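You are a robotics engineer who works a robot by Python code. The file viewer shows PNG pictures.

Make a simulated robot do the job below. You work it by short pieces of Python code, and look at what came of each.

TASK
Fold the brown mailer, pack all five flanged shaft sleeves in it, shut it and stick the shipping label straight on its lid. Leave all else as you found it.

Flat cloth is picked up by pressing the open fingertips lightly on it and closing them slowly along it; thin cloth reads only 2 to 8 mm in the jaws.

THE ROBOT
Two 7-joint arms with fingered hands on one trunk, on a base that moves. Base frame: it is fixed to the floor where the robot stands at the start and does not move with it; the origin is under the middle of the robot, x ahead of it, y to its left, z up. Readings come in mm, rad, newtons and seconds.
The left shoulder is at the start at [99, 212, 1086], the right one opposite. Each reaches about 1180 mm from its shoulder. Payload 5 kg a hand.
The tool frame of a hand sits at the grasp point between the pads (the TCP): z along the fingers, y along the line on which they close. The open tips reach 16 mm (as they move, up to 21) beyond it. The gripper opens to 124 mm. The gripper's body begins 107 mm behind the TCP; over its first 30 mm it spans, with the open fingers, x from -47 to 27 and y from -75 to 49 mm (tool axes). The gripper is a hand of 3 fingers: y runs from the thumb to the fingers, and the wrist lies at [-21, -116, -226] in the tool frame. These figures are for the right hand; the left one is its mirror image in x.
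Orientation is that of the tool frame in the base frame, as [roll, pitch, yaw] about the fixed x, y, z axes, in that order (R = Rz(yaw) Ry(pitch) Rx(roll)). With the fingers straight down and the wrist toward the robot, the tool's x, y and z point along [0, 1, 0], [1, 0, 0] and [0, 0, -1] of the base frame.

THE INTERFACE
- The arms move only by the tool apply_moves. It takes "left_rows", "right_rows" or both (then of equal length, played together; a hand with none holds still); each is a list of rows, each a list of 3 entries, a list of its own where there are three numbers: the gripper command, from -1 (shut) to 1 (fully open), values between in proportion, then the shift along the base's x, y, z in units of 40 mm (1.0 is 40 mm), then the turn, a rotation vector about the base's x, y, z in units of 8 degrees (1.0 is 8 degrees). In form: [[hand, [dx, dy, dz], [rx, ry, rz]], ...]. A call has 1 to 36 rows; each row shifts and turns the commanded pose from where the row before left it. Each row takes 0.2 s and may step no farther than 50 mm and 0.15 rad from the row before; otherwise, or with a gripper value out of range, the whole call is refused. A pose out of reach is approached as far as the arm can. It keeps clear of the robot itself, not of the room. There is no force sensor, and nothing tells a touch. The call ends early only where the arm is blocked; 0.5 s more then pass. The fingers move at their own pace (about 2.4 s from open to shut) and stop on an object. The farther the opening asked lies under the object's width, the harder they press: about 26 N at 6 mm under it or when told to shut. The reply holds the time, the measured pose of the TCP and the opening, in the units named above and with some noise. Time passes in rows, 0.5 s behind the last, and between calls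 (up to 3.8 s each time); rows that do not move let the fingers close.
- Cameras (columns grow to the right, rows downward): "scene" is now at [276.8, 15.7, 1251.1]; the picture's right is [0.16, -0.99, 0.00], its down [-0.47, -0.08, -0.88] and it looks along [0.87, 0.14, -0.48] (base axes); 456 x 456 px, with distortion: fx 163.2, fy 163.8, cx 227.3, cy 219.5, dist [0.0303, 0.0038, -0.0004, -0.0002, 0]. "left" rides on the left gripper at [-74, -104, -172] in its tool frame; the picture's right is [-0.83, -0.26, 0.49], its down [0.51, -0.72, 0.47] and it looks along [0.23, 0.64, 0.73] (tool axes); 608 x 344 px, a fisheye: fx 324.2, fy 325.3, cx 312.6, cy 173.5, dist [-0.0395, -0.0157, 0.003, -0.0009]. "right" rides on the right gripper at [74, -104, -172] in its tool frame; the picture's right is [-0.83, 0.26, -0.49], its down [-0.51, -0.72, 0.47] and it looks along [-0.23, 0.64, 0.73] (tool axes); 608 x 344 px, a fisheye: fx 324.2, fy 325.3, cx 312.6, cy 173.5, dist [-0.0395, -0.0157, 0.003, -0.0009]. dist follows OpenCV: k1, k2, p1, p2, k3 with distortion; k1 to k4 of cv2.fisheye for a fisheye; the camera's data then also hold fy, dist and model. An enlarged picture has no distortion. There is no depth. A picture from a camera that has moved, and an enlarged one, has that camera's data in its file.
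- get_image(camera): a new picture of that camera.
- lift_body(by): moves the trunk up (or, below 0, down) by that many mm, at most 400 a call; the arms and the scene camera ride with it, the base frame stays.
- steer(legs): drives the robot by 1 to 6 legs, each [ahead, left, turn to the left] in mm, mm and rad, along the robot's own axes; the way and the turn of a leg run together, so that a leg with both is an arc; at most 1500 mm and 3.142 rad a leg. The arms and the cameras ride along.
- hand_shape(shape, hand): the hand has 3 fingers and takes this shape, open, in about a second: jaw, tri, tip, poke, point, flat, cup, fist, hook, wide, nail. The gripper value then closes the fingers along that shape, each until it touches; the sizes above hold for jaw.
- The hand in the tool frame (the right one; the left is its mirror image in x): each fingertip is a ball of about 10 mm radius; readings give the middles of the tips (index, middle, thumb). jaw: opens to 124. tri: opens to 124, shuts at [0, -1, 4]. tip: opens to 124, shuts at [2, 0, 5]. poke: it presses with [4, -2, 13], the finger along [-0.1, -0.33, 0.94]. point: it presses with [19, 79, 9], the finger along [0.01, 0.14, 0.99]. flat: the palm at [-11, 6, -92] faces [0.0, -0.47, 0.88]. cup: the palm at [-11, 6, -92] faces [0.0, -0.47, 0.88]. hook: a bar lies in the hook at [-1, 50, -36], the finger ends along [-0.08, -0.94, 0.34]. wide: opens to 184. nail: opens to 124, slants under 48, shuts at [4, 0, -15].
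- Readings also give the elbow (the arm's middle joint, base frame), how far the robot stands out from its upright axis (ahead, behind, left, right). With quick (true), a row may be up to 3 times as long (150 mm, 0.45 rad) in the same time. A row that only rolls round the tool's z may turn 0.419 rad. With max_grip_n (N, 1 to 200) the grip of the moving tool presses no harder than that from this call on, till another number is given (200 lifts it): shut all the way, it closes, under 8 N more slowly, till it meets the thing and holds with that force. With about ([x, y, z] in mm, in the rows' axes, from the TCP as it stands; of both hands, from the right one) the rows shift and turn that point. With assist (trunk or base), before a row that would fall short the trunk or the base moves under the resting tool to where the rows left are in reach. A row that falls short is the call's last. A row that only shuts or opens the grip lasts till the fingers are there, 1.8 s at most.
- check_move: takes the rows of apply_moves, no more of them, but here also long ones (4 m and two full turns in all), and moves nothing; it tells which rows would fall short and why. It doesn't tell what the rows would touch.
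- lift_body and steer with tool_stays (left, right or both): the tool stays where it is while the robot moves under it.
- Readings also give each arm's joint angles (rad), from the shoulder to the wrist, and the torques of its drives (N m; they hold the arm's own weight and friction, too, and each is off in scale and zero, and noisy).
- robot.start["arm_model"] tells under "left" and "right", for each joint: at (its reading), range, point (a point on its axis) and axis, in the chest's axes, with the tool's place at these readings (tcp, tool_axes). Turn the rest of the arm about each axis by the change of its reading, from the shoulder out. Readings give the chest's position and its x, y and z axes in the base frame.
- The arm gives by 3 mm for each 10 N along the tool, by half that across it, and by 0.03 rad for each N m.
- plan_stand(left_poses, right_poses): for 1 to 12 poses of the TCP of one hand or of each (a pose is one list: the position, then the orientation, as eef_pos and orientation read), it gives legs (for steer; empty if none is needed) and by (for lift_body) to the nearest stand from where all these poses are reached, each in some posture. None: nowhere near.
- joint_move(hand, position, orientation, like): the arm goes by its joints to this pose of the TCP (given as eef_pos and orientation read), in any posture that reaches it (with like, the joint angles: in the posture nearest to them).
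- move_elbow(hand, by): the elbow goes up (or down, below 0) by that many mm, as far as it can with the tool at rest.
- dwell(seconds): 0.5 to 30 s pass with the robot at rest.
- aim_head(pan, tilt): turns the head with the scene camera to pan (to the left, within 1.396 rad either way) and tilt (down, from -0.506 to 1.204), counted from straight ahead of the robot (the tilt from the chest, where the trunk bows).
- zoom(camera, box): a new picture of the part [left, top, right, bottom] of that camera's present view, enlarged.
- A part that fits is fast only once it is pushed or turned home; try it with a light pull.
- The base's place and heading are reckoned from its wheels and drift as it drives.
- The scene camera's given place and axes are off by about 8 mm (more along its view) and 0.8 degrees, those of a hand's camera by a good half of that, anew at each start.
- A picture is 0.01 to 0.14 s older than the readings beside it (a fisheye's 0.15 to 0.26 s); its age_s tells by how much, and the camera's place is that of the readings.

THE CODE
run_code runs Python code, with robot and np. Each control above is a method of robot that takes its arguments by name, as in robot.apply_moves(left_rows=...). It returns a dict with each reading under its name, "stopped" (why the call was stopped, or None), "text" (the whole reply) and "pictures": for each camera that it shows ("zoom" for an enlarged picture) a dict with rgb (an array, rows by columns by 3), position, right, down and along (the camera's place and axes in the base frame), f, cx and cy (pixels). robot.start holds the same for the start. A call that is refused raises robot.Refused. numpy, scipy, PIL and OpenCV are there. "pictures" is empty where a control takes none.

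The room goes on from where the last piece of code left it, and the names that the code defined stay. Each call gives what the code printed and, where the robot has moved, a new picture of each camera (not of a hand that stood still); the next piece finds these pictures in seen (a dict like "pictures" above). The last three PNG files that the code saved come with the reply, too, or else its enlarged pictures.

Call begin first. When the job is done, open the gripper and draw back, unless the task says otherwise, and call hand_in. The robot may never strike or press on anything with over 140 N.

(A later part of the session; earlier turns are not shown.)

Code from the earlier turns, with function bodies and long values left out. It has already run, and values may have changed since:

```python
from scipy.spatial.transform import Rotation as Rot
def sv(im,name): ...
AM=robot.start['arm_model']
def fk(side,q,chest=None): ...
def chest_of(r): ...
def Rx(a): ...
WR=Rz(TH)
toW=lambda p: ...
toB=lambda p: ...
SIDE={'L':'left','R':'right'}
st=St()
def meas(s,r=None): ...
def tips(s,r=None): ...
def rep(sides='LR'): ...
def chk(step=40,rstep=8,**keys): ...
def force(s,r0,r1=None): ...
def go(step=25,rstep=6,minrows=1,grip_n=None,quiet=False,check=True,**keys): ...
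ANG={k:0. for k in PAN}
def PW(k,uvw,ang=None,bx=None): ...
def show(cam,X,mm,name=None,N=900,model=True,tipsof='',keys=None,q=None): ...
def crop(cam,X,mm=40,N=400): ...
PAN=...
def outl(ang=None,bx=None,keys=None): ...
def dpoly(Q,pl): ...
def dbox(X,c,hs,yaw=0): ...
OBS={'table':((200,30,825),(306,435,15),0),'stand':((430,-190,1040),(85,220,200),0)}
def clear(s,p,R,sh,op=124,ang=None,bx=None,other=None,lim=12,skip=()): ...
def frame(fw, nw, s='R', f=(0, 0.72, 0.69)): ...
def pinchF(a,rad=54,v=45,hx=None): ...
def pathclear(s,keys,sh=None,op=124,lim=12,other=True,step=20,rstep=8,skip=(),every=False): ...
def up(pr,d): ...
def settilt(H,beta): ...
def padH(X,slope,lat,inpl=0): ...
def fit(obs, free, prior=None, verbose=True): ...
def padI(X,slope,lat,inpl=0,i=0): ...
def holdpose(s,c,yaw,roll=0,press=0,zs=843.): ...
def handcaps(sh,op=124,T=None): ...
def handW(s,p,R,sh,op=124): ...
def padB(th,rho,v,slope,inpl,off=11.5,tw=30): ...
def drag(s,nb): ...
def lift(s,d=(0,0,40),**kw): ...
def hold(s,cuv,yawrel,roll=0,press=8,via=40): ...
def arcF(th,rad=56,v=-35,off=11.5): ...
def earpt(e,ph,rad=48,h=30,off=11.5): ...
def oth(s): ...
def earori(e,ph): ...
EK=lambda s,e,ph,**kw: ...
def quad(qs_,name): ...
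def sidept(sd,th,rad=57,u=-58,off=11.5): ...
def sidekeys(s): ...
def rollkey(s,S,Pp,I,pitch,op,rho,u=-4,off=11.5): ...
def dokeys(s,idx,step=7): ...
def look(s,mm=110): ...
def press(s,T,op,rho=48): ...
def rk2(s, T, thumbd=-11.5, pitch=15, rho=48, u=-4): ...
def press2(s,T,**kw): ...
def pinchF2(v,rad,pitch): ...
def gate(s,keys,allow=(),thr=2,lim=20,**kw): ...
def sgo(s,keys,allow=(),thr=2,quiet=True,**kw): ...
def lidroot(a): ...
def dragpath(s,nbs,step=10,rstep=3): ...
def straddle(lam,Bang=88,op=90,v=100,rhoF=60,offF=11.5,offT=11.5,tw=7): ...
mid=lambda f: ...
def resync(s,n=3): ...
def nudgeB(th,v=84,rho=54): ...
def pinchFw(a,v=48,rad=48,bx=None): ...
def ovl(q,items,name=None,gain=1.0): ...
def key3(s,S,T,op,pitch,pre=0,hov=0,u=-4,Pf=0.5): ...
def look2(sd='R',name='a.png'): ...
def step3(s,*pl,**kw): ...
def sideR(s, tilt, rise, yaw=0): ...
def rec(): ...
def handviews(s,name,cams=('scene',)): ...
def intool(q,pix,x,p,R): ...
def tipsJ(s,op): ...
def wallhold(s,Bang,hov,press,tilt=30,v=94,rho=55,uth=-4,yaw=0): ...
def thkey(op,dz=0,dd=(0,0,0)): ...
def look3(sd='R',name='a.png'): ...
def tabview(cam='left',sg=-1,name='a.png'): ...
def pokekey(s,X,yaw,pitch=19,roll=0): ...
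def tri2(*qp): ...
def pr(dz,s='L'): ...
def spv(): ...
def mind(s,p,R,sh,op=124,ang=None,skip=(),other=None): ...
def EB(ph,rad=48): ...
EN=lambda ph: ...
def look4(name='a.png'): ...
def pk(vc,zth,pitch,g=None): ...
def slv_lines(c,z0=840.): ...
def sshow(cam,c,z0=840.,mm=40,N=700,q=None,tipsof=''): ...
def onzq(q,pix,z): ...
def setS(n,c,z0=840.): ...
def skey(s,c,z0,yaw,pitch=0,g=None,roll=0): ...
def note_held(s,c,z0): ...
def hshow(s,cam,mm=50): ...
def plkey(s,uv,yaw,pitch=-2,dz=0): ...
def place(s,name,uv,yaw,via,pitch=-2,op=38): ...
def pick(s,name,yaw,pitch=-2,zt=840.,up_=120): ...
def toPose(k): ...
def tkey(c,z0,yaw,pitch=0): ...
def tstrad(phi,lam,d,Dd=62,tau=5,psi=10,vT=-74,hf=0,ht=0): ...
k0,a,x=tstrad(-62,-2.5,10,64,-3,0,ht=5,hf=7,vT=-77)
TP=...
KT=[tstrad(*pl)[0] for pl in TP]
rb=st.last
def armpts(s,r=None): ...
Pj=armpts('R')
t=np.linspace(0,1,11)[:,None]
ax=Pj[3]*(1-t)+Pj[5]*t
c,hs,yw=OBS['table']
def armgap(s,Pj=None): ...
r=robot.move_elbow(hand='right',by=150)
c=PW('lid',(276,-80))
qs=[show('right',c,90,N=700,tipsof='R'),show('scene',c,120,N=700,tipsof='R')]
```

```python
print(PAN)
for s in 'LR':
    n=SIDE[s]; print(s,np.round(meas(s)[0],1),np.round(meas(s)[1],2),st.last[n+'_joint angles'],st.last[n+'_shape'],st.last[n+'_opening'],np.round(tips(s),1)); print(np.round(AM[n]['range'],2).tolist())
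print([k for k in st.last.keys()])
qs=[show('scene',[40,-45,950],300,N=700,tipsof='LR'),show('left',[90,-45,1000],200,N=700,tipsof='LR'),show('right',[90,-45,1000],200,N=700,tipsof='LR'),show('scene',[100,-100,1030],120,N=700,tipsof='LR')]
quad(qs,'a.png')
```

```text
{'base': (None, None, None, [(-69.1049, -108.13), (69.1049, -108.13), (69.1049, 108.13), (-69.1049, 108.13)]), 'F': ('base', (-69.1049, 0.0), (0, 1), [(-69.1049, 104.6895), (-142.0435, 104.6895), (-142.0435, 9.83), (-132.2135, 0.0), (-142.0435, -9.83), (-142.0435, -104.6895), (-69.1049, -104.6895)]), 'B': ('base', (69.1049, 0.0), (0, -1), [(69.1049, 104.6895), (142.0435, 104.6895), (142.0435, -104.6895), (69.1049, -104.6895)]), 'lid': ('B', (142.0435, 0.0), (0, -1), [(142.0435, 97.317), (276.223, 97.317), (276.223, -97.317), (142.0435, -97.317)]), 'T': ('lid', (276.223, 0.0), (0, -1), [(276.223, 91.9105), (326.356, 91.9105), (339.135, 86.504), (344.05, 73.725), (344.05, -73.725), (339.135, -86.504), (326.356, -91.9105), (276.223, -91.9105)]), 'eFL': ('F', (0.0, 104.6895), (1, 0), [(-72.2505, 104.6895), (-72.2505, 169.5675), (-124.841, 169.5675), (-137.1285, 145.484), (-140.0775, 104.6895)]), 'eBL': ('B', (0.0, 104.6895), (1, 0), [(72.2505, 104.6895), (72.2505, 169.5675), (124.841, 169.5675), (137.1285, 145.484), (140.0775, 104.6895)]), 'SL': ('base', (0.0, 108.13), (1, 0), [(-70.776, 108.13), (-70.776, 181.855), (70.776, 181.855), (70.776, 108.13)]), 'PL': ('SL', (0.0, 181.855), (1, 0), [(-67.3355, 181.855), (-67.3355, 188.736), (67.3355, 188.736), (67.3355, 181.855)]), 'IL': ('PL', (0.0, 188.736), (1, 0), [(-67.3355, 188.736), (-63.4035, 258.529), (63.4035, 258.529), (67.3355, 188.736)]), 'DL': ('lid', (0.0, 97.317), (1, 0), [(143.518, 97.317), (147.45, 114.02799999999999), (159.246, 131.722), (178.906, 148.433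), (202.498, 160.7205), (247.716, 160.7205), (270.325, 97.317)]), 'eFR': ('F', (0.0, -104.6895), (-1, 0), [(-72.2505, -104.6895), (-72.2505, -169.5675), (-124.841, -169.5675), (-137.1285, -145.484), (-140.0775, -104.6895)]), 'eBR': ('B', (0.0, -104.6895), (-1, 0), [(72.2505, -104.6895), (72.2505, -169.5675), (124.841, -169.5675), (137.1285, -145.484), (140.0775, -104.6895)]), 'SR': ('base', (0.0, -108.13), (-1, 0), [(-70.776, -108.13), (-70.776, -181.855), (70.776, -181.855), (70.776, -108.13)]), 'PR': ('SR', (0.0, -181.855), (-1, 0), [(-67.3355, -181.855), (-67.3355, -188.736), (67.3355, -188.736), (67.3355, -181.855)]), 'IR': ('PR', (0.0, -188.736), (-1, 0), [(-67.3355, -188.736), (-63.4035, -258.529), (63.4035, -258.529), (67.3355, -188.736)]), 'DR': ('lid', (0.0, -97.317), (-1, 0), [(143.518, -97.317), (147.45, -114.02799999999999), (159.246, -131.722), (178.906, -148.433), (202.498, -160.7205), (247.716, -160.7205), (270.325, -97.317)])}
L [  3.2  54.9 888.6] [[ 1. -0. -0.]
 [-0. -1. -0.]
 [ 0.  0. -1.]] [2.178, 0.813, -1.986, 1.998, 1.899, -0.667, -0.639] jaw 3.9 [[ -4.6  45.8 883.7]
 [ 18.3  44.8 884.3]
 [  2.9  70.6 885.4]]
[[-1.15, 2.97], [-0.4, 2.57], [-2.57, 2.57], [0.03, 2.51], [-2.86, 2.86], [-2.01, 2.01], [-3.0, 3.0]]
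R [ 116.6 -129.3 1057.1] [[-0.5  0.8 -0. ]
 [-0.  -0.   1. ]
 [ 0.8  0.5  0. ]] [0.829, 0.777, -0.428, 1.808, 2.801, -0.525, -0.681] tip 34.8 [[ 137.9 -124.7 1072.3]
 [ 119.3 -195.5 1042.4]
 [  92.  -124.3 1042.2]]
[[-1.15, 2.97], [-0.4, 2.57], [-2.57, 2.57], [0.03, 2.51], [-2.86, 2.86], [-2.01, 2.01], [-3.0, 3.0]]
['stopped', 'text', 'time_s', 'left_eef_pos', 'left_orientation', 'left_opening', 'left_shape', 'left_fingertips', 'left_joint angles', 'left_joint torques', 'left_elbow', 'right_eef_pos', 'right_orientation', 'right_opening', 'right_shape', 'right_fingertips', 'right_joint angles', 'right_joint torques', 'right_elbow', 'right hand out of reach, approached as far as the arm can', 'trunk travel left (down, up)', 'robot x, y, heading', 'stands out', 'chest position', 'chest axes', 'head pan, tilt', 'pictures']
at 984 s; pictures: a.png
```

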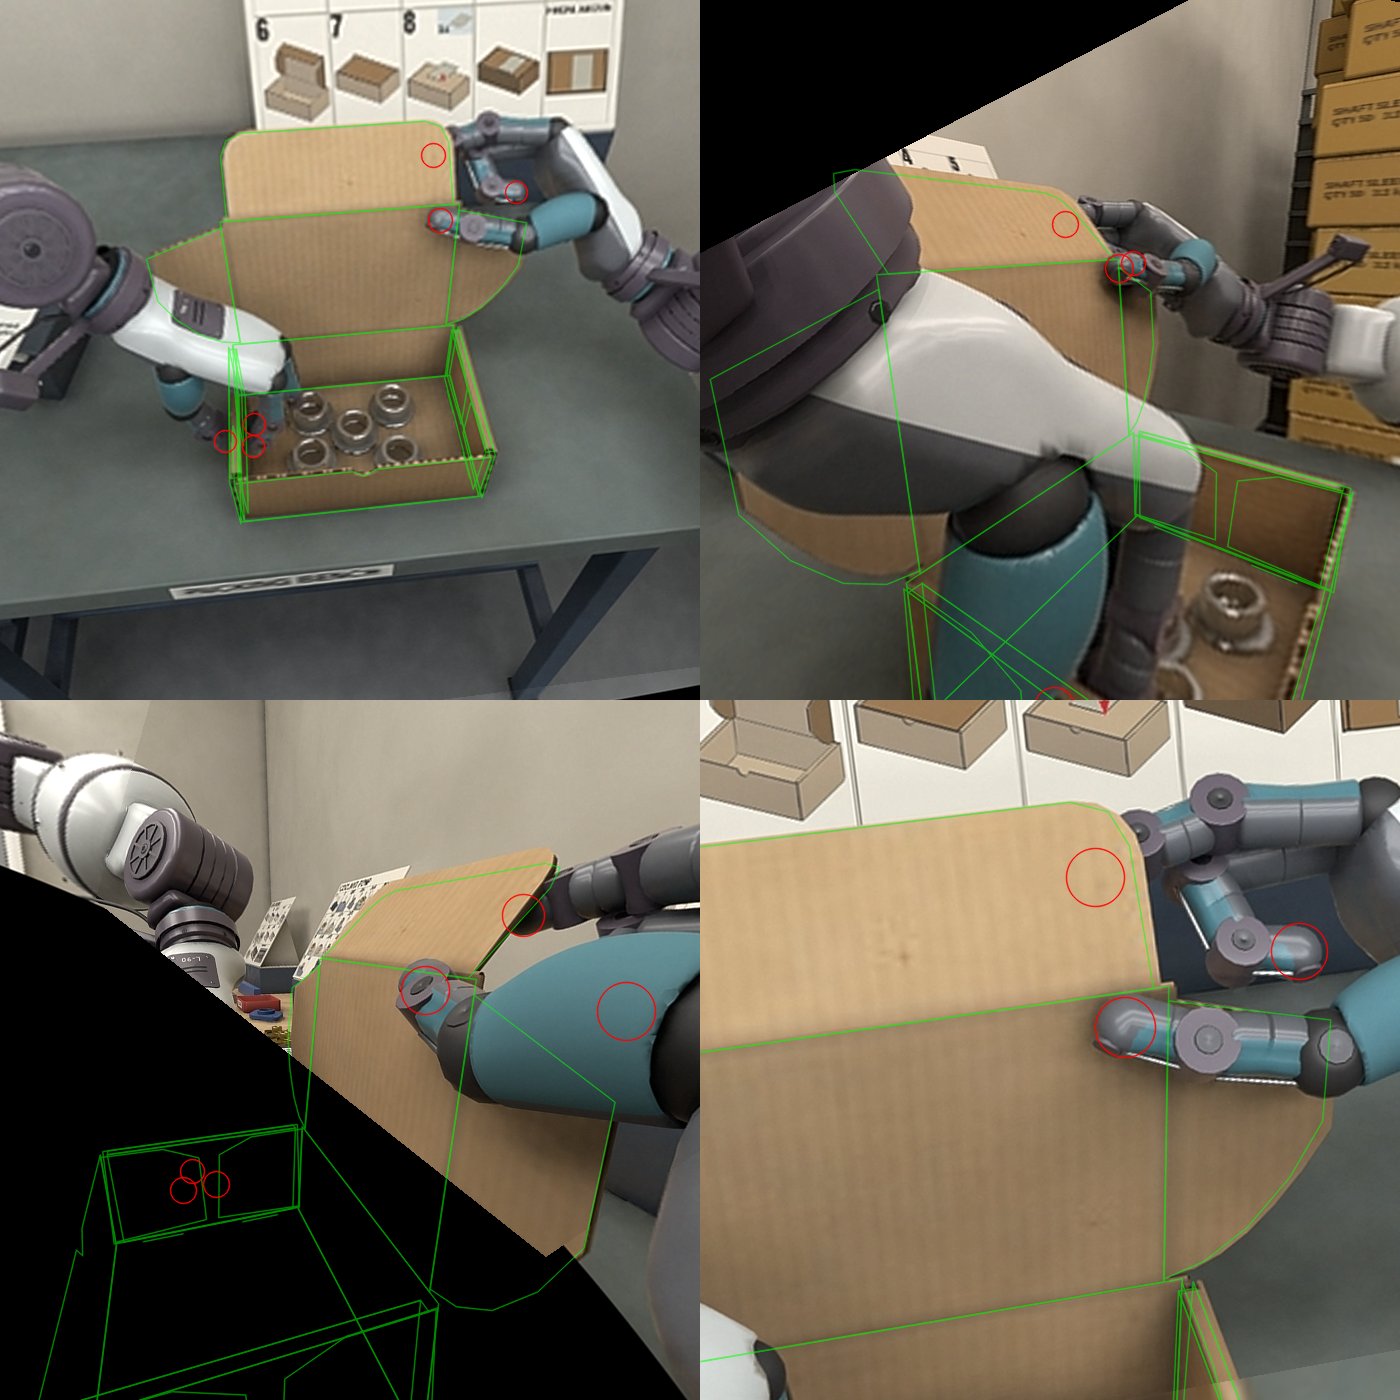

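```python
print(OBS)
def ikfix(s,p,R,q0,j,val,chest=None,iters=40):
    n=SIDE[s]; chest=chest or chest_of(st.last); pos=toB(p); RB=WR@R; q=np.array(q0,float); q[j]=val
    for it in range(iters):
        pp,Rt,Pj,A=fk(n,q,chest); e=np.r_[pos-pp,Rot.from_matrix(RB@Rt.T).as_rotvec()*300]
        if np.linalg.norm(e)<0.5: break
        J=np.vstack([np.cross(A,pp-Pj).T,A.T*300]); J[:,j]=0
        dq=J.T@np.linalg.solve(J@J.T+100*np.eye(6),e); m=np.abs(dq).max()
        q+=dq*(min(1,.3/m))
    return q,np.linalg.norm(e),np.array([toW(x) for x in Pj])
q=np.array(st.last['right_joint angles'])
print(np.round(armpts('R')))
for tau,psi in [(5,10),(30,10),(30,30)]:
    print('tau,psi',tau,psi)
    for j3 in (-.43,-.9,-1.4,-1.9):
        qq=q.copy(); row=[]
        for phi in (-35,0,30,60,100):
            k,a,info=tstrad(phi,-3,12 if phi<30 else 25,64,tau,psi)
            qq,e,Pj=ikfix('R',k[0],k[1],qq,2,j3,iters=80)
            row.append('%d: j5 %.2f j6 %.2f j7 %.2f ez %d gap %d%s'%(phi,qq[4],qq[5],qq[6],Pj[3,2],armgap('R',Pj)[0],'!' if e>1 else ''))
        print('  j3',j3,' | '.join(row))
```

```text
{'table': ((200, 30, 825), (306, 435, 15), 0), 'stand': ((430, -190, 1040), (85, 220, 200), 0), 'disp': ((160, 284, 878), (53, 59, 38), -12), 'label': ((125, 292, 919), (57, 40, 2), -12), 'S3': ((47.65602486659577, -85.55012486384675, 853.9000000000001), (15, 15, 10.7), 0), 'S1': ((45.78541711189353, -6.008700548624904, 853.9000000000001), (15, 15, 10.7), 0), 'S2': ((-11.364330989193983, -83.19078082863922, 853.9000000000001), (15, 15, 10.7), 0), 'S5': ((-7.116323173927421, -2.7905083597251044, 853.9000000000001), (15, 15, 10.7), 0), 'S4': ((19.662998533731013, -46.41566948859425, 853.9000000000001), (15, 15, 10.7), 0)}
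[[-520. -123. 1231.]
 [-520. -206. 1231.]
 [-485. -307. 1135.]
 [-370. -531.  911.]
 [-230. -489.  915.]
 [  31. -352.  972.]
 [  59. -309.  991.]]
tau,psi 5 10
  j3 -0.43 -35: j5 2.76 j6 -0.30 j7 -0.79 ez 923 gap 39 | 0: j5 2.98 j6 -0.62 j7 -1.38 ez 910 gap 16 | 30: j5 2.95 j6 -0.88 j7 -1.63 ez 901 gap 0 | 60: j5 2.86 j6 -1.16 j7 -1.90 ez 904 gap 3 | 100: j5 2.60 j6 -1.55 j7 -2.39 ez 922 gap 32
  j3 -0.9 -35: j5 3.88 j6 -0.36 j7 -1.75 ez 1031 gap 79 | 0: j5 3.62 j6 -0.67 j7 -1.89 ez 1016 gap 62 | 30: j5 3.45 j6 -0.90 j7 -2.03 ez 1004 gap 48 | 60: j5 3.26 j6 -1.14 j7 -2.23 ez 1004 gap 55 | 100: j5 2.91 j6 -1.43 j7 -2.67 ez 1021 gap 94
  j3 -1.4 -35: j5 4.27 j6 -0.53 j7 -2.04 ez 1110 gap 97 | 0: j5 3.97 j6 -0.81 j7 -2.15 ez 1099 gap 79 | 30: j5 3.78 j6 -1.00 j7 -2.28 ez 1089 gap 64 | 60: j5 3.56 j6 -1.20 j7 -2.47 ez 1091 gap 76 | 100: j5 3.16 j6 -1.41 j7 -2.90 ez 1111 gap 127
  j3 -1.9 -35: j5 4.47 j6 -0.70 j7 -2.15 ez 1180 gap 97 | 0: j5 4.20 j6 -0.97 j7 -2.30 ez 1172 gap 79 | 30: j5 4.02 j6 -1.14 j7 -2.45 ez 1165 gap 64 | 60: j5 3.81 j6 -1.31 j7 -2.66 ez 1170 gap 76 | 100: j5 3.39 j6 -1.44 j7 -3.12 ez 1194 gap 127
tau,psi 30 10
  j3 -0.43 -35: j5 1.70 j6 -0.48 j7 0.10 ez 963 gap 109 | 0: j5 2.25 j6 -0.64 j7 -0.79 ez 954 gap 93 | 30: j5 2.38 j6 -0.82 j7 -1.13 ez 945 gap 78 | 60: j5 2.42 j6 -1.05 j7 -1.42 ez 943 gap 75 | 100: j5 2.32 j6 -1.54 j7 -1.94 ez 950 gap 83
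  j3 -0.9 -35: j5 2.17 j6 -0.20 j7 -0.21 ez 1074 gap 159 | 0: j5 2.86 j6 -0.47 j7 -1.26 ez 1064 gap 149 | 30: j5 2.89 j6 -0.67 j7 -1.52 ez 1054 gap 136 | 60: j5 2.84 j6 -0.90 j7 -1.74 ez 1050 gap 138 | 100: j5 2.62 j6 -1.34 j7 -2.18 ez 1055 gap 157
  j3 -1.4 -35: j5 3.47 j6 -0.12 j7 -1.42 ez 1153 gap 188 | 0: j5 3.40 j6 -0.47 j7 -1.72 ez 1146 gap 179 | 30: j5 3.31 j6 -0.66 j7 -1.87 ez 1138 gap 167 | 60: j5 3.19 j6 -0.87 j7 -2.02 ez 1138 gap 172 | 100: j5 2.88 j6 -1.25 j7 -2.41 ez 1149 gap 157
  j3 -1.9 -35: j5 4.27 j6 -0.24 j7 -2.13 ez 1222 gap 196 | 0: j5 3.81 j6 -0.55 j7 -2.05 ez 1218 gap 183 | 30: j5 3.66 j6 -0.72 j7 -2.15 ez 1214 gap 170 | 60: j5 3.50 j6 -0.91 j7 -2.27 ez 1217 gap 177 | 100: j5 3.14 j6 -1.23 j7 -2.64 ez 1236 gap 157
tau,psi 30 30
  j3 -0.43 -35: j5 0.55 j6 -0.44 j7 1.18 ez 958 gap 118 | 0: j5 1.85 j6 -0.28 j7 -0.54 ez 962 gap 107 | 30: j5 2.26 j6 -0.46 j7 -1.19 ez 957 gap 96 | 60: j5 2.32 j6 -0.68 j7 -1.48 ez 956 gap 97 | 100: j5 2.23 j6 -1.09 j7 -1.85 ez 958 gap 104
  j3 -0.9 -35: j5 3.10 j6 0.36 j7 -1.19 ez 1074 gap 161 | 0: j5 3.54 j6 -0.10 j7 -2.09 ez 1073 gap 151 | 30: j5 3.08 j6 -0.32 j7 -1.89 ez 1067 gap 142 | 60: j5 2.88 j6 -0.53 j7 -1.93 ez 1067 gap 149 | 100: j5 2.59 j6 -0.88 j7 -2.12 ez 1070 gap 169
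  j3 -1.4 -35: j5 2.73 j6 0.40 j7 -0.69 ez 1150 gap 186 | 0: j5 1.25 j6 0.25 j7 0.29 ez 1149 gap 177 | 30: j5 0.58 j6 0.37 j7 0.69 ez 1144 gap 170 | 60: j5 0.21 j6 0.52 j7 0.81 ez 1147 gap 178 | 100: j5 -0.23 j6 0.80 j7 0.76 ez 1156 gap 203
  j3 -1.9 -35: j5 5.64 j6 -0.49 j7 -3.51 ez 1216 gap 195 | 0: j5 4.58 j6 -0.41 j7 -2.97 ez 1214 gap 182 | 30: j5 4.08 j6 -0.49 j7 -2.75 ez 1212 gap 173 | 60: j5 3.72 j6 -0.59 j7 -2.64 ez 1217 gap 183 | 100: j5 3.22 j6 -0.79 j7 -2.65 ez 1233 gap 217
at 984 s; pictures: none, as the robot has not moved
```

```python
print(TP)
for k in KT: print(np.round(k[0],1), np.round(np.rad2deg(np.arctan2(k[1][2,1],k[1][0,1]))), k[2])
print(st.cmd['R'][0], st.grip)
print(st.last['text'])
```

```text
[(-62, -2.5, 11, 64, -4, 0), (-45, -2.5, 12, 64, -3, -1), (-25, -2.5, 13, 64, 0, -1), (0, -2.5, 14, 64, 3, 1), (20, -3, 16, 64, 6, 3), (40, -5, 19, 64, 8, 7), (60, -8, 24, 64, 10, 12), (75, -10, 29, 64, 12, 16), (88, -12, 34, 64, 12, 18), (100, -14, 40, 64, 12, 20)]
[ 122.3 -123.6 1046.4] 15.0 -0.29032258064516125
[ 119.5 -123.3 1052.5] 29.0 -0.29032258064516125
[ 114.3 -122.6 1058.6] 44.0 -0.29032258064516125
[ 105.5 -121.7 1064.2] 63.0 -0.29032258064516125
[  98.4 -120.  1065.1] 77.0 -0.29032258064516125
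[  94.5 -118.4 1062.7] 90.0 -0.29032258064516125
[  93.5 -116.  1056.5] 101.0 -0.29032258064516125
[  92.5 -113.5 1049.9] 107.0 -0.29032258064516125
[  91.8 -112.5 1043.1] 113.0 -0.29032258064516125
[  91.3 -111.4 1035.4] 118.0 -0.29032258064516125
[ 113.2 -126.4 1059.2] {'L': -1.0, 'R': -0.29032258064516125}
time_s: 984.1
left_eef_pos: [788.9, 43.1, 888.6]
left_orientation: [3.137, 0.0, 0.239]
left_opening: 3.9
left_shape: jaw
left_fingertips: [[-7.8, 9.1, 4.9], [15.1, 10.1, 4.3], [-0.3, -15.7, 3.1]]
left_joint angles: [2.178, 0.813, -1.986, 1.998, 1.899, -0.667, -0.639]
left_joint torques: [35.87, -2.48, 12.55, 2.58, 0.36, 1.03, 0.37]
left_elbow: [504.8, 473.7, 1260.4]
right_eef_pos: [943.2, -108.5, 1057.1]
right_orientation: [1.514, -1.01, -2.849]
right_opening: 34.8
right_shape: tip
right_fingertips: [[1.4, 26.1, 5.0], [-12.2, -4.5, -66.6], [0.3, -28.8, 4.6]]
right_joint angles: [0.829, 0.777, -0.428, 1.808, 2.801, -0.525, -0.681]
right_joint torques: [28.34, 19.04, 15.89, 13.12, 0.91, -0.32, -0.09]
right_elbow: [568.1, -615.3, 912.8]
right hand out of reach, approached as far as the arm can: row 1
trunk travel left (down, up): [-425.0, 138.0]
robot x, y, heading: [224.1, -146.6, 0.245]
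stands out: [769.0, 262.0, 625.0, 633.0]
chest position: [275.6, -134.9, 1240.7]
chest axes: [[0.8581, 0.214, -0.4668], [-0.2421, 0.9703, -0.0001], [0.4529, 0.1131, 0.8844]]
head pan, tilt: [-0.002, 0.452]
at 984 s; pictures: none, as the robot has not moved
```

```python
resync('R')
p,R=st.cmd['R']
K=[(p+[-1,-30,0],R),(p+[-3,-60,3],R)]
gate('R',K,allow=('T','lid','DR'))
chk(step=10,R=K)
go(R=K,step=10); print(armgap('R'))
qs=[show('scene',[100,-100,1030],160,N=700,tipsof='LR'),show('right',[90,-100,1030],150,N=700,tipsof='LR')]
quad(qs,'a.png')
```

```text
R 8 close: T/ix2:-5@0 DR/th2:2@1 lid/th2:2@0
every row is in reach
right fingertips at the last pose, as now bent (base frame): [[977.0, -156.0, 1077.0], [972.0, -221.0, 1045.0], [928.0, -168.0, 1045.0]]
R tip p [ 113.1 -187.9 1062.2] ypr [93.  93.2 57.7] err [-0.5  1.3  1.9] rerr [-0.  -0.2  0.1] open 42.9 elb [-391.9 -518.3  886. ]
   q [0.74, 0.72, -0.21, 1.77, 2.59, -0.67, -0.48] tau [26.15, 22.34, 13.25, 13.05, 0.84, 0.11, -0.15]
(23, 'table')
at 988 s; pictures: scene, right, a.png
```

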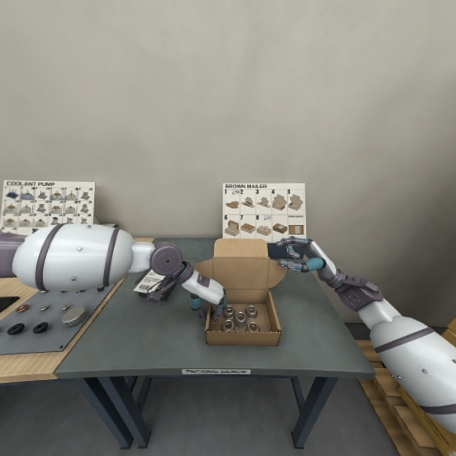

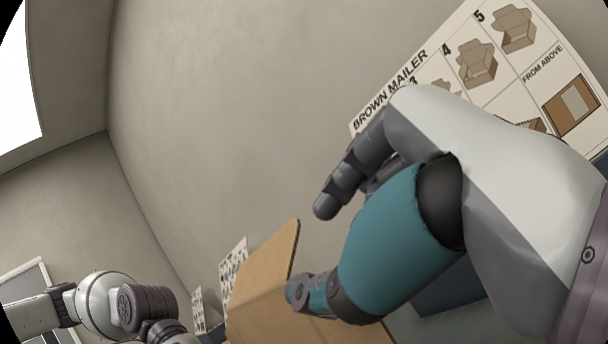

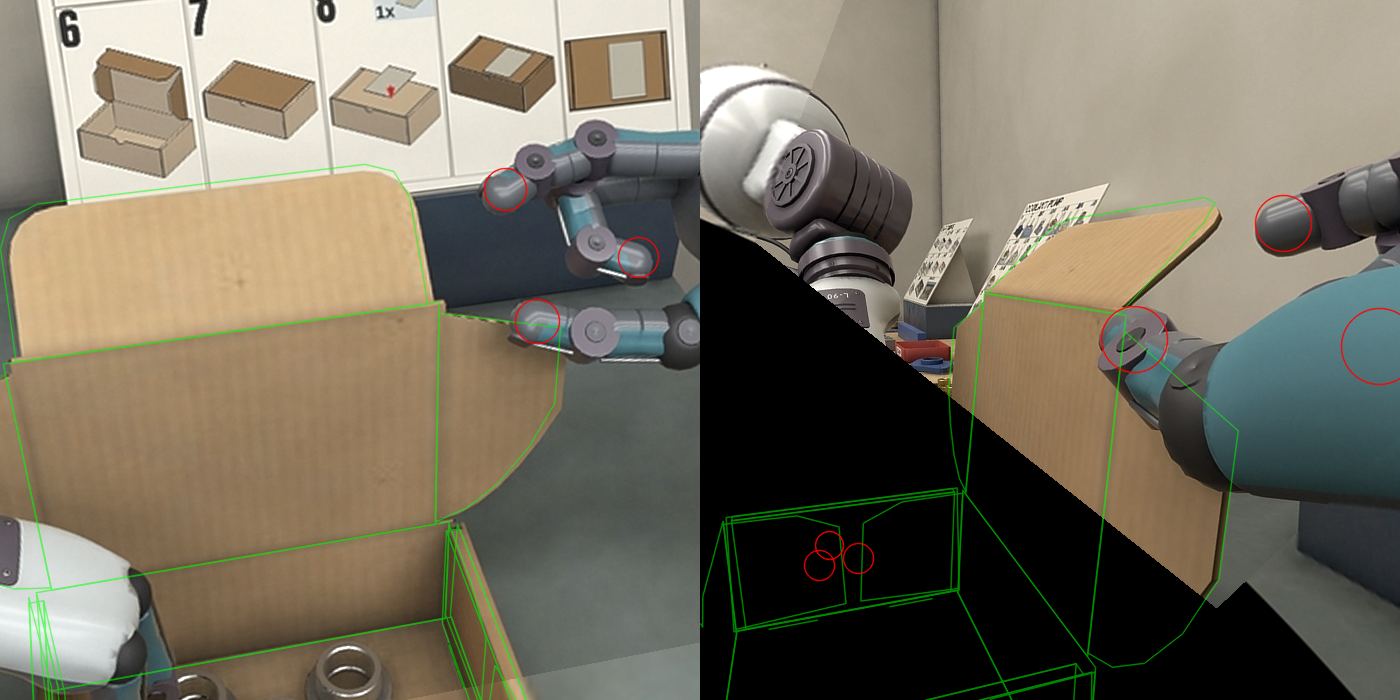

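```python
ANG['T']=-46
p,R=st.cmd['R']
Rup=Rx(-20)@R
print(np.round(Rup,2))
K=[(p+[-5,-35,20],R),(np.array([70,-270,1170.]),Rup)]
sgo('R',K,step=15,rstep=4,quiet=False); print(armgap('R'))
q=np.array(st.last['right_joint angles'])
k,a,info=tstrad(-45,-3,12,64,5,10)
q0=np.array([1.5,.9,-1.4,1.8,1.13,.53,1.1])
qq,e,Pj=ikfix('R',k[0],k[1],q0,2,-1.4,iters=100); print(np.round(qq,2),e)
pf=np.array([80,-280,1130.])
qf,e,Pj=ikfix('R',pf,k[1],qq,2,-1.4,iters=100); print(np.round(qf,2),e,np.round(Pj[3]),armgap('R',Pj))
# preview of a joint-space line
for t in np.linspace(0,1,9):
    pp,Rt,Pj,A=fk('right',q*(1-t)+qf*t,chest_of(st.last)); Pw=np.array([toW(x) for x in Pj]); print(np.round(toW(pp)),armgap('R',Pw),mind('R',toW(pp),WR.T@Rt,'tip',43))
```

```text
[[-0.5  0.8 -0. ]
 [ 0.3  0.2  0.9]
 [ 0.8  0.5 -0.3]]
R 16 close: DR/th2:18@0
R tip p [  71.1 -268.7 1170.4] ypr [63.6 58.1 53.6] err [1.1 1.3 0.4] rerr [ 0.  -0.  -0.1] open 42.9 elb [-412.6 -617.  1003.4]
   q [0.77, 1.03, -0.04, 1.91, 2.33, -0.76, -0.09] tau [23.51, 29.32, 15.94, 6.84, 0.83, 1.18, -0.07]
(218, 'table')
[ 1.5  1.1 -1.4  1.9  1.2  0.5  1.1] 0.3104826083452383
[ 1.6  1.4 -1.4  2.   0.8  0.6  1.7] 0.05031234682112907 [-435. -677. 1195.] (197, 'table')
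[  69. -267. 1170.] (218, 'table') (60, [])
[ 113. -252. 1151.] (219, 'table') (60, [])
[ 147. -249. 1138.] (222, 'table') (60, [])
[ 171. -252. 1133.] (225, 'table') (60, [])
[ 182. -260. 1134.] (227, 'table') (60, [])
[ 178. -267. 1139.] (229, 'table') (60, [])
[ 159. -272. 1142.] (222, 'table') (60, [])
[ 126. -276. 1140.] (209, 'table') (60, [])
[  80. -280. 1130.] (197, 'table') (60, [])
at 991 s; pictures: scene, right
```

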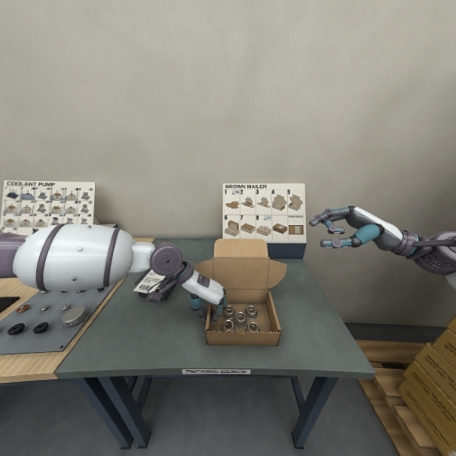

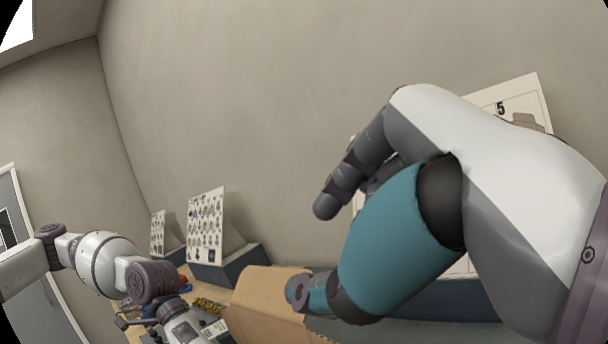

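```python
ps=toPose((pf,k[1]))
r=robot.joint_move(hand='right',position=ps[:3],orientation=ps[3:],like=[float(x) for x in qf]); st.last=r; print(r['stopped'])
resync('R'); rep('LR'); print(armgap('R'), tips('R'))
qs=[show('scene',[100,-100,1030],160,N=700,tipsof='LR'),show('right',[100,-100,1030],130,N=700,tipsof='LR')]
quad(qs,'a.png')
```

```text
None
L jaw p [  4.1  55.2 889.3] ypr [-90.2   0.2   0.1] err [ 4.1 -2.   7.6] rerr [-0.2 -0.1 -0.2] open 3.9 elb [-169.1  541.2 1260.4]
   q [2.18, 0.81, -1.99, 2.0, 1.9, -0.67, -0.64] tau [34.57, -2.27, 12.12, 3.06, 0.56, 0.64, 0.28]
R tip p [  79.5 -279.3 1130. ] ypr [70.8 79.4 61.7] err [-0.   0.1 -0.1] rerr [-0.  0.  0.] open 42.8 elb [-435.4 -674.7 1188.1]
   q [1.47, 1.45, -1.28, 1.97, 0.81, 0.54, 1.7] tau [20.92, 18.98, 18.29, 2.84, 0.37, 1.53, -0.15]
(197, 'table') [[ 108.2 -277.4 1145.2]
 [  71.5 -335.8 1121.7]
 [  51.1 -271.4 1113.6]]
at 995 s; pictures: scene, right, a.png
```

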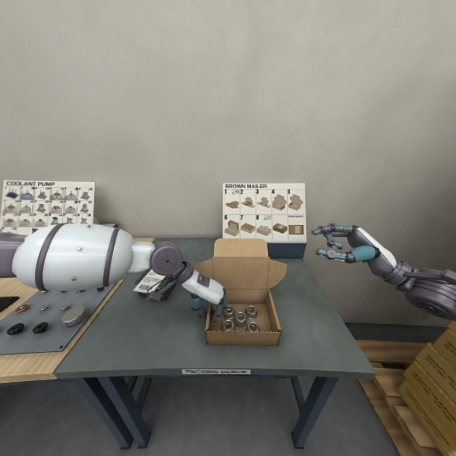

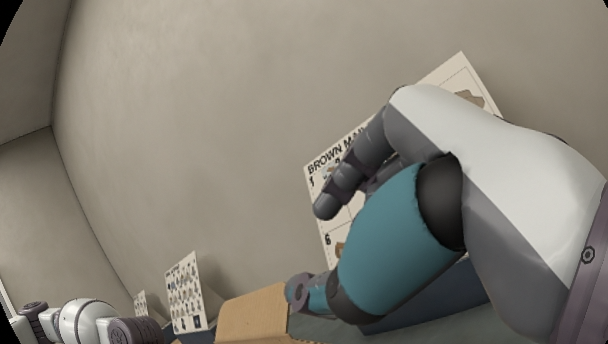

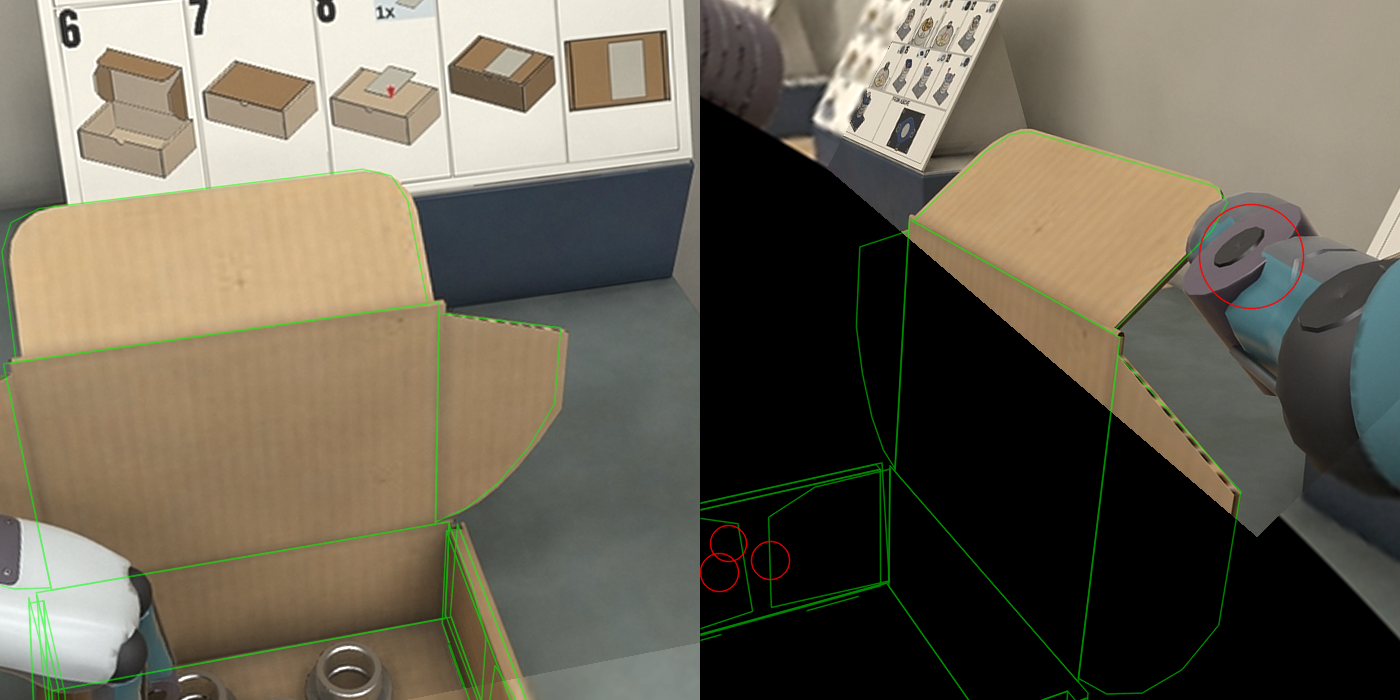

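```python
for (tp,kk) in zip(TP,KT):
    a=dict(ANG,lid=tp[1],T=tp[0]); print(tp[0],np.round(kk[0]),clear('R',kk[0],kk[1],'tip',44,a,other=oth('L'),lim=12))
k0=KT[0]
K=[(k0[0]+[-3,-110,15],k0[1]),(k0[0]+[-3,-70,0],k0[1]),(k0[0]+[-3,-35,0],k0[1]),(k0[0]+[-3,0,0],k0[1])]
gate('R',K,thr=-50)
for kk in K: print(clear('R',kk[0],kk[1],'tip',43,lim=15))
chk(R=K)
```

```text
-62 [ 122. -124. 1046.] T/ix1:-6 lid/th2:0 DR/mi2:4
-45 [ 119. -123. 1053.] T/ix1:-5 lid/th2:0 DR/th1:4
-25 [ 114. -123. 1059.] T/ix1:-5 lid/th2:-0 DR/th1:3
0 [ 106. -122. 1064.] T/ix1:-4 lid/th2:-1 DR/th1:2
20 [  98. -120. 1065.] T/ix1:-3 lid/th2:-1 DR/th1:1
40 [  95. -118. 1063.] T/ix1:-2 lid/th2:-1 DR/th1:1
60 [  93. -116. 1057.] lid/th2:-1 T/ix1:-1 DR/th1:1
75 [  92. -114. 1050.] lid/th2:-1 T/ix2:-0 DR/th1:2
88 [  92. -112. 1043.] lid/th2:-1 T/ix2:-0 DR/th1:2
100 [  91. -111. 1035.] lid/th2:-2 T/ix2:-0 DR/th1:2
R 23 close: DR/mi2:1@21 lid/th2:3@20 T/th2:7@20

DR/th2:10
DR/th2:4 lid/th2:7 T/th2:14
DR/mi2:1 lid/th2:3 T/th2:7
every row is in reach
right fingertips at the last pose, as now bent (base frame): [[974.0, -91.0, 1056.0], [957.0, -156.0, 1029.0], [913.0, -106.0, 1038.0]]
at 995 s; pictures: scene
```

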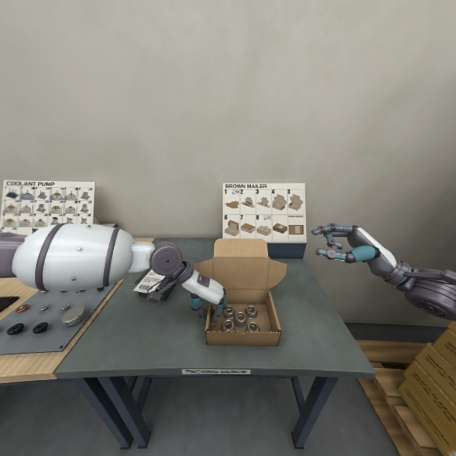

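```python
go(R=K,step=15,quiet=True); print(armgap('R'))
go(R=[KT[0],KT[1],KT[2]],step=5,rstep=3); print(armgap('R'),tips('R'))
ANG['T']=-28
qs=[show('scene',[100,-100,1030],140,N=700,tipsof='LR'),show('right',[100,-100,1050],100,N=700,tipsof='LR')]
quad(qs,'a.png')
```

```text
(85, 'table')
R tip p [ 113.7 -123.  1057.9] ypr [91.  90.3 46.5] err [-0.6 -0.4 -0.7] rerr [ 0.2  0.3 -0.3] open 44.2 elb [-299.  -603.1 1075.5]
   q [1.4, 1.04, -1.29, 1.75, 0.69, 0.75, 1.47] tau [34.32, 14.19, 19.29, 6.67, 0.67, 1.7, -0.12]
(67, 'table') [[ 136.6 -118.  1080. ]
 [ 119.7 -179.  1045.4]
 [  89.  -119.3 1034.5]]
at 1002 s; pictures: scene, right, a.png
```

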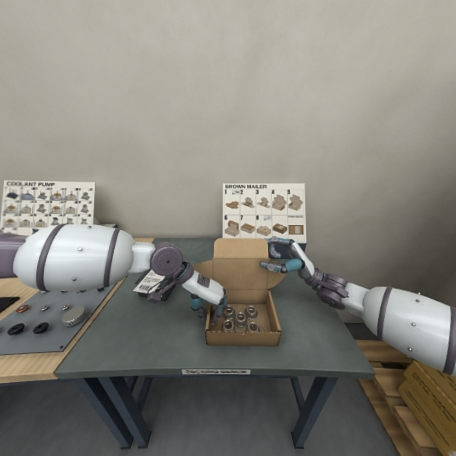

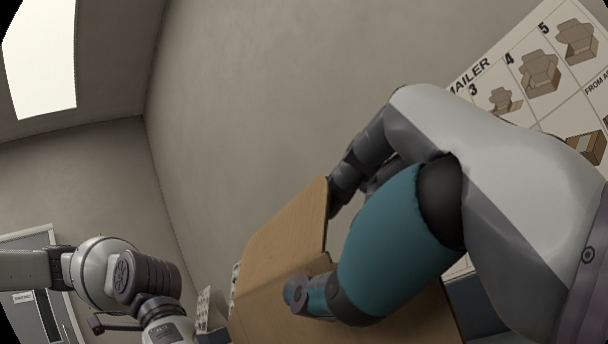

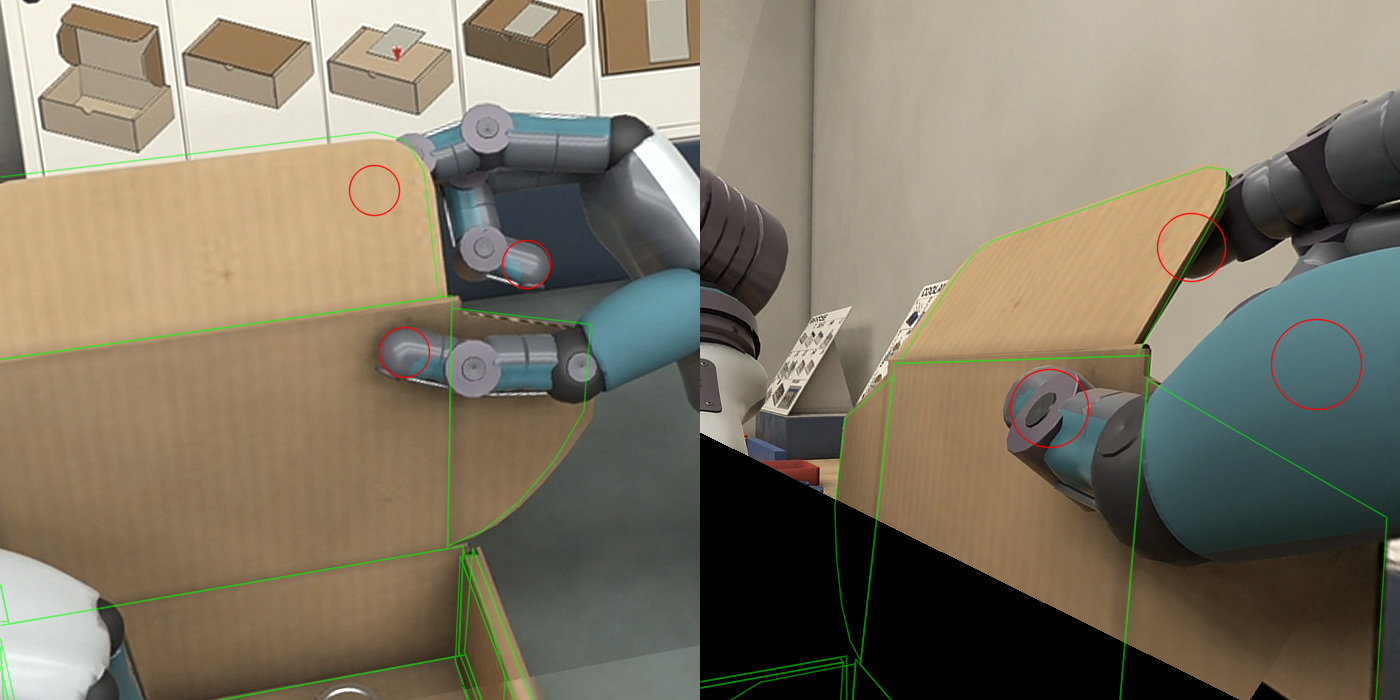

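```python
for i in (3,4,5):
    go(R=[KT[i]],step=5,rstep=3,quiet=True); g=armgap('R'); print(TP[i][0],g,st.last['right_opening'],np.round(st.last['right_joint angles'],2),np.round(meas('R')[0]-st.cmd['R'][0],1))
    ANG['T']=TP[i][0]-4; ANG['lid']=TP[i][1]
    if g[0]<35: break
qs=[show('scene',[80,-70,1030],160,N=700,tipsof='LR'),show('right',[100,-100,1050],100,N=700,tipsof='LR')]
quad(qs,'a.png')
```

```text
0 (67, 'table') 43.5 [ 1.4  1.  -1.2  1.7  0.6  0.9  1.3] [ 0.1 -1.8 -1.6]
20 (76, 'table') 43.5 [ 1.4  1.  -1.2  1.7  0.5  1.   1.1] [ 0.4 -1.1 -0.1]
40 (84, 'table') 44.5 [ 1.4  1.  -1.2  1.7  0.4  1.   1. ] [-0.9 -0.8  1.2]
at 1007 s; pictures: scene, right, a.png
```

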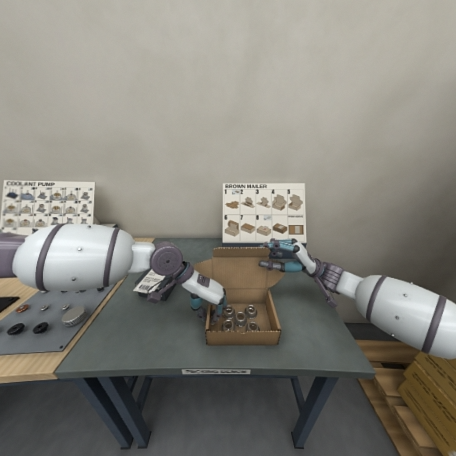

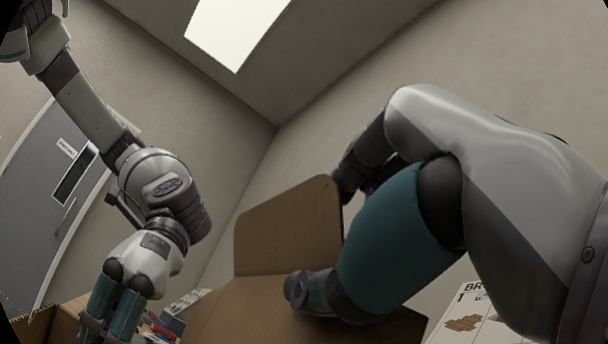

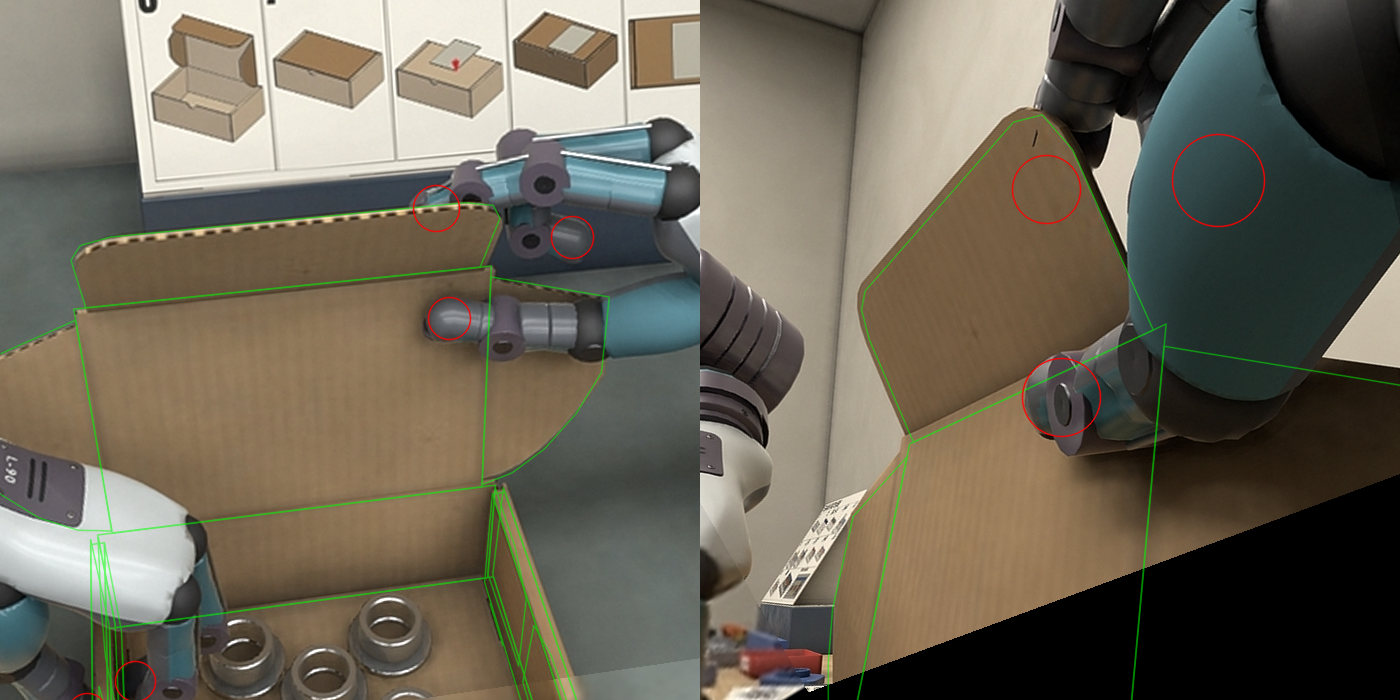

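```python
for i in (6,7,8):
    go(R=[KT[i]],step=5,rstep=3,quiet=True); g=armgap('R'); print(TP[i][0],g,st.last['right_opening'],np.round(st.last['right_joint angles'],2),np.round(meas('R')[0]-st.cmd['R'][0],1))
    ANG['T']=TP[i][0]-2; ANG['lid']=TP[i][1]
    if g[0]<35: break
qs=[show('scene',[80,-70,1030],160,N=700,tipsof='LR'),show('right',[80,-100,1030],100,N=700,tipsof='LR')]
quad(qs,'a.png')
```

```text
60 (91, 'table') 42.7 [ 1.4  1.  -1.2  1.7  0.3  1.   0.8] [-0.5 -0.8  2.4]
75 (99, 'table') 43.9 [ 1.4  1.  -1.2  1.7  0.2  1.   0.8] [ 0.5 -1.5  2.4]
88 (99, 'table') 46.0 [ 1.4  1.  -1.2  1.7  0.2  1.   0.7] [ 1.1 -2.1  2.8]
at 1011 s; pictures: scene, right, a.png
```

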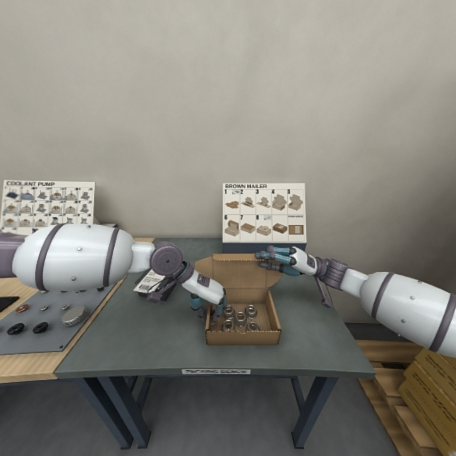

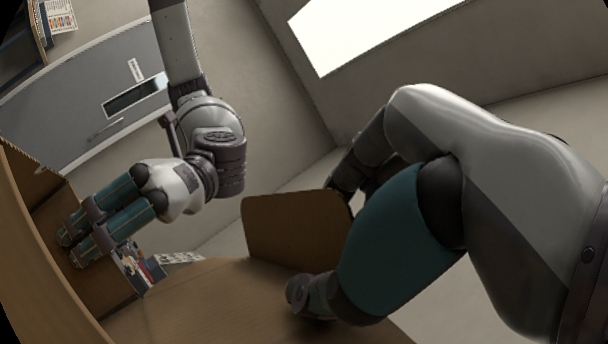

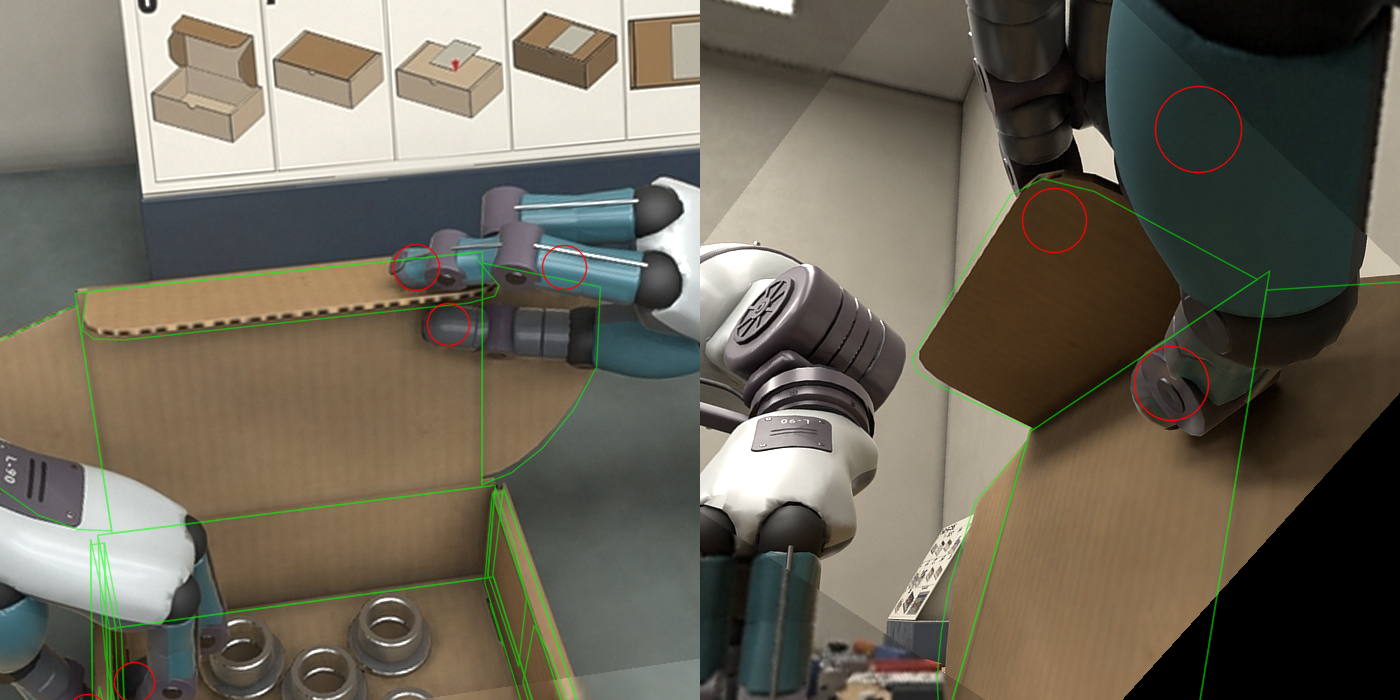

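```python
go(R=[KT[9]],step=4,rstep=3,quiet=True); print(armgap('R')); st.last=robot.dwell(seconds=2)
ANG['T']=96; ANG['lid']=-14
q1=show('right',[70,-100,1030],100,N=700,tipsof='LR')
q0=show('scene',[80,-70,1030],160,N=700,tipsof='LR')
go(R=[KT[8],KT[7],KT[6],KT[5]],step=5,rstep=3,quiet=True); print(armgap('R'))
ANG['T']=56; ANG['lid']=-5
qs=[q0,q1,show('scene',[80,-70,1030],160,N=700,tipsof='LR'),show('right',[80,-100,1030],100,N=700,tipsof='LR')]
quad(qs,'a.png')
```

```text
(99, 'table')
(84, 'table')
at 1017 s; pictures: scene, right, a.png
```

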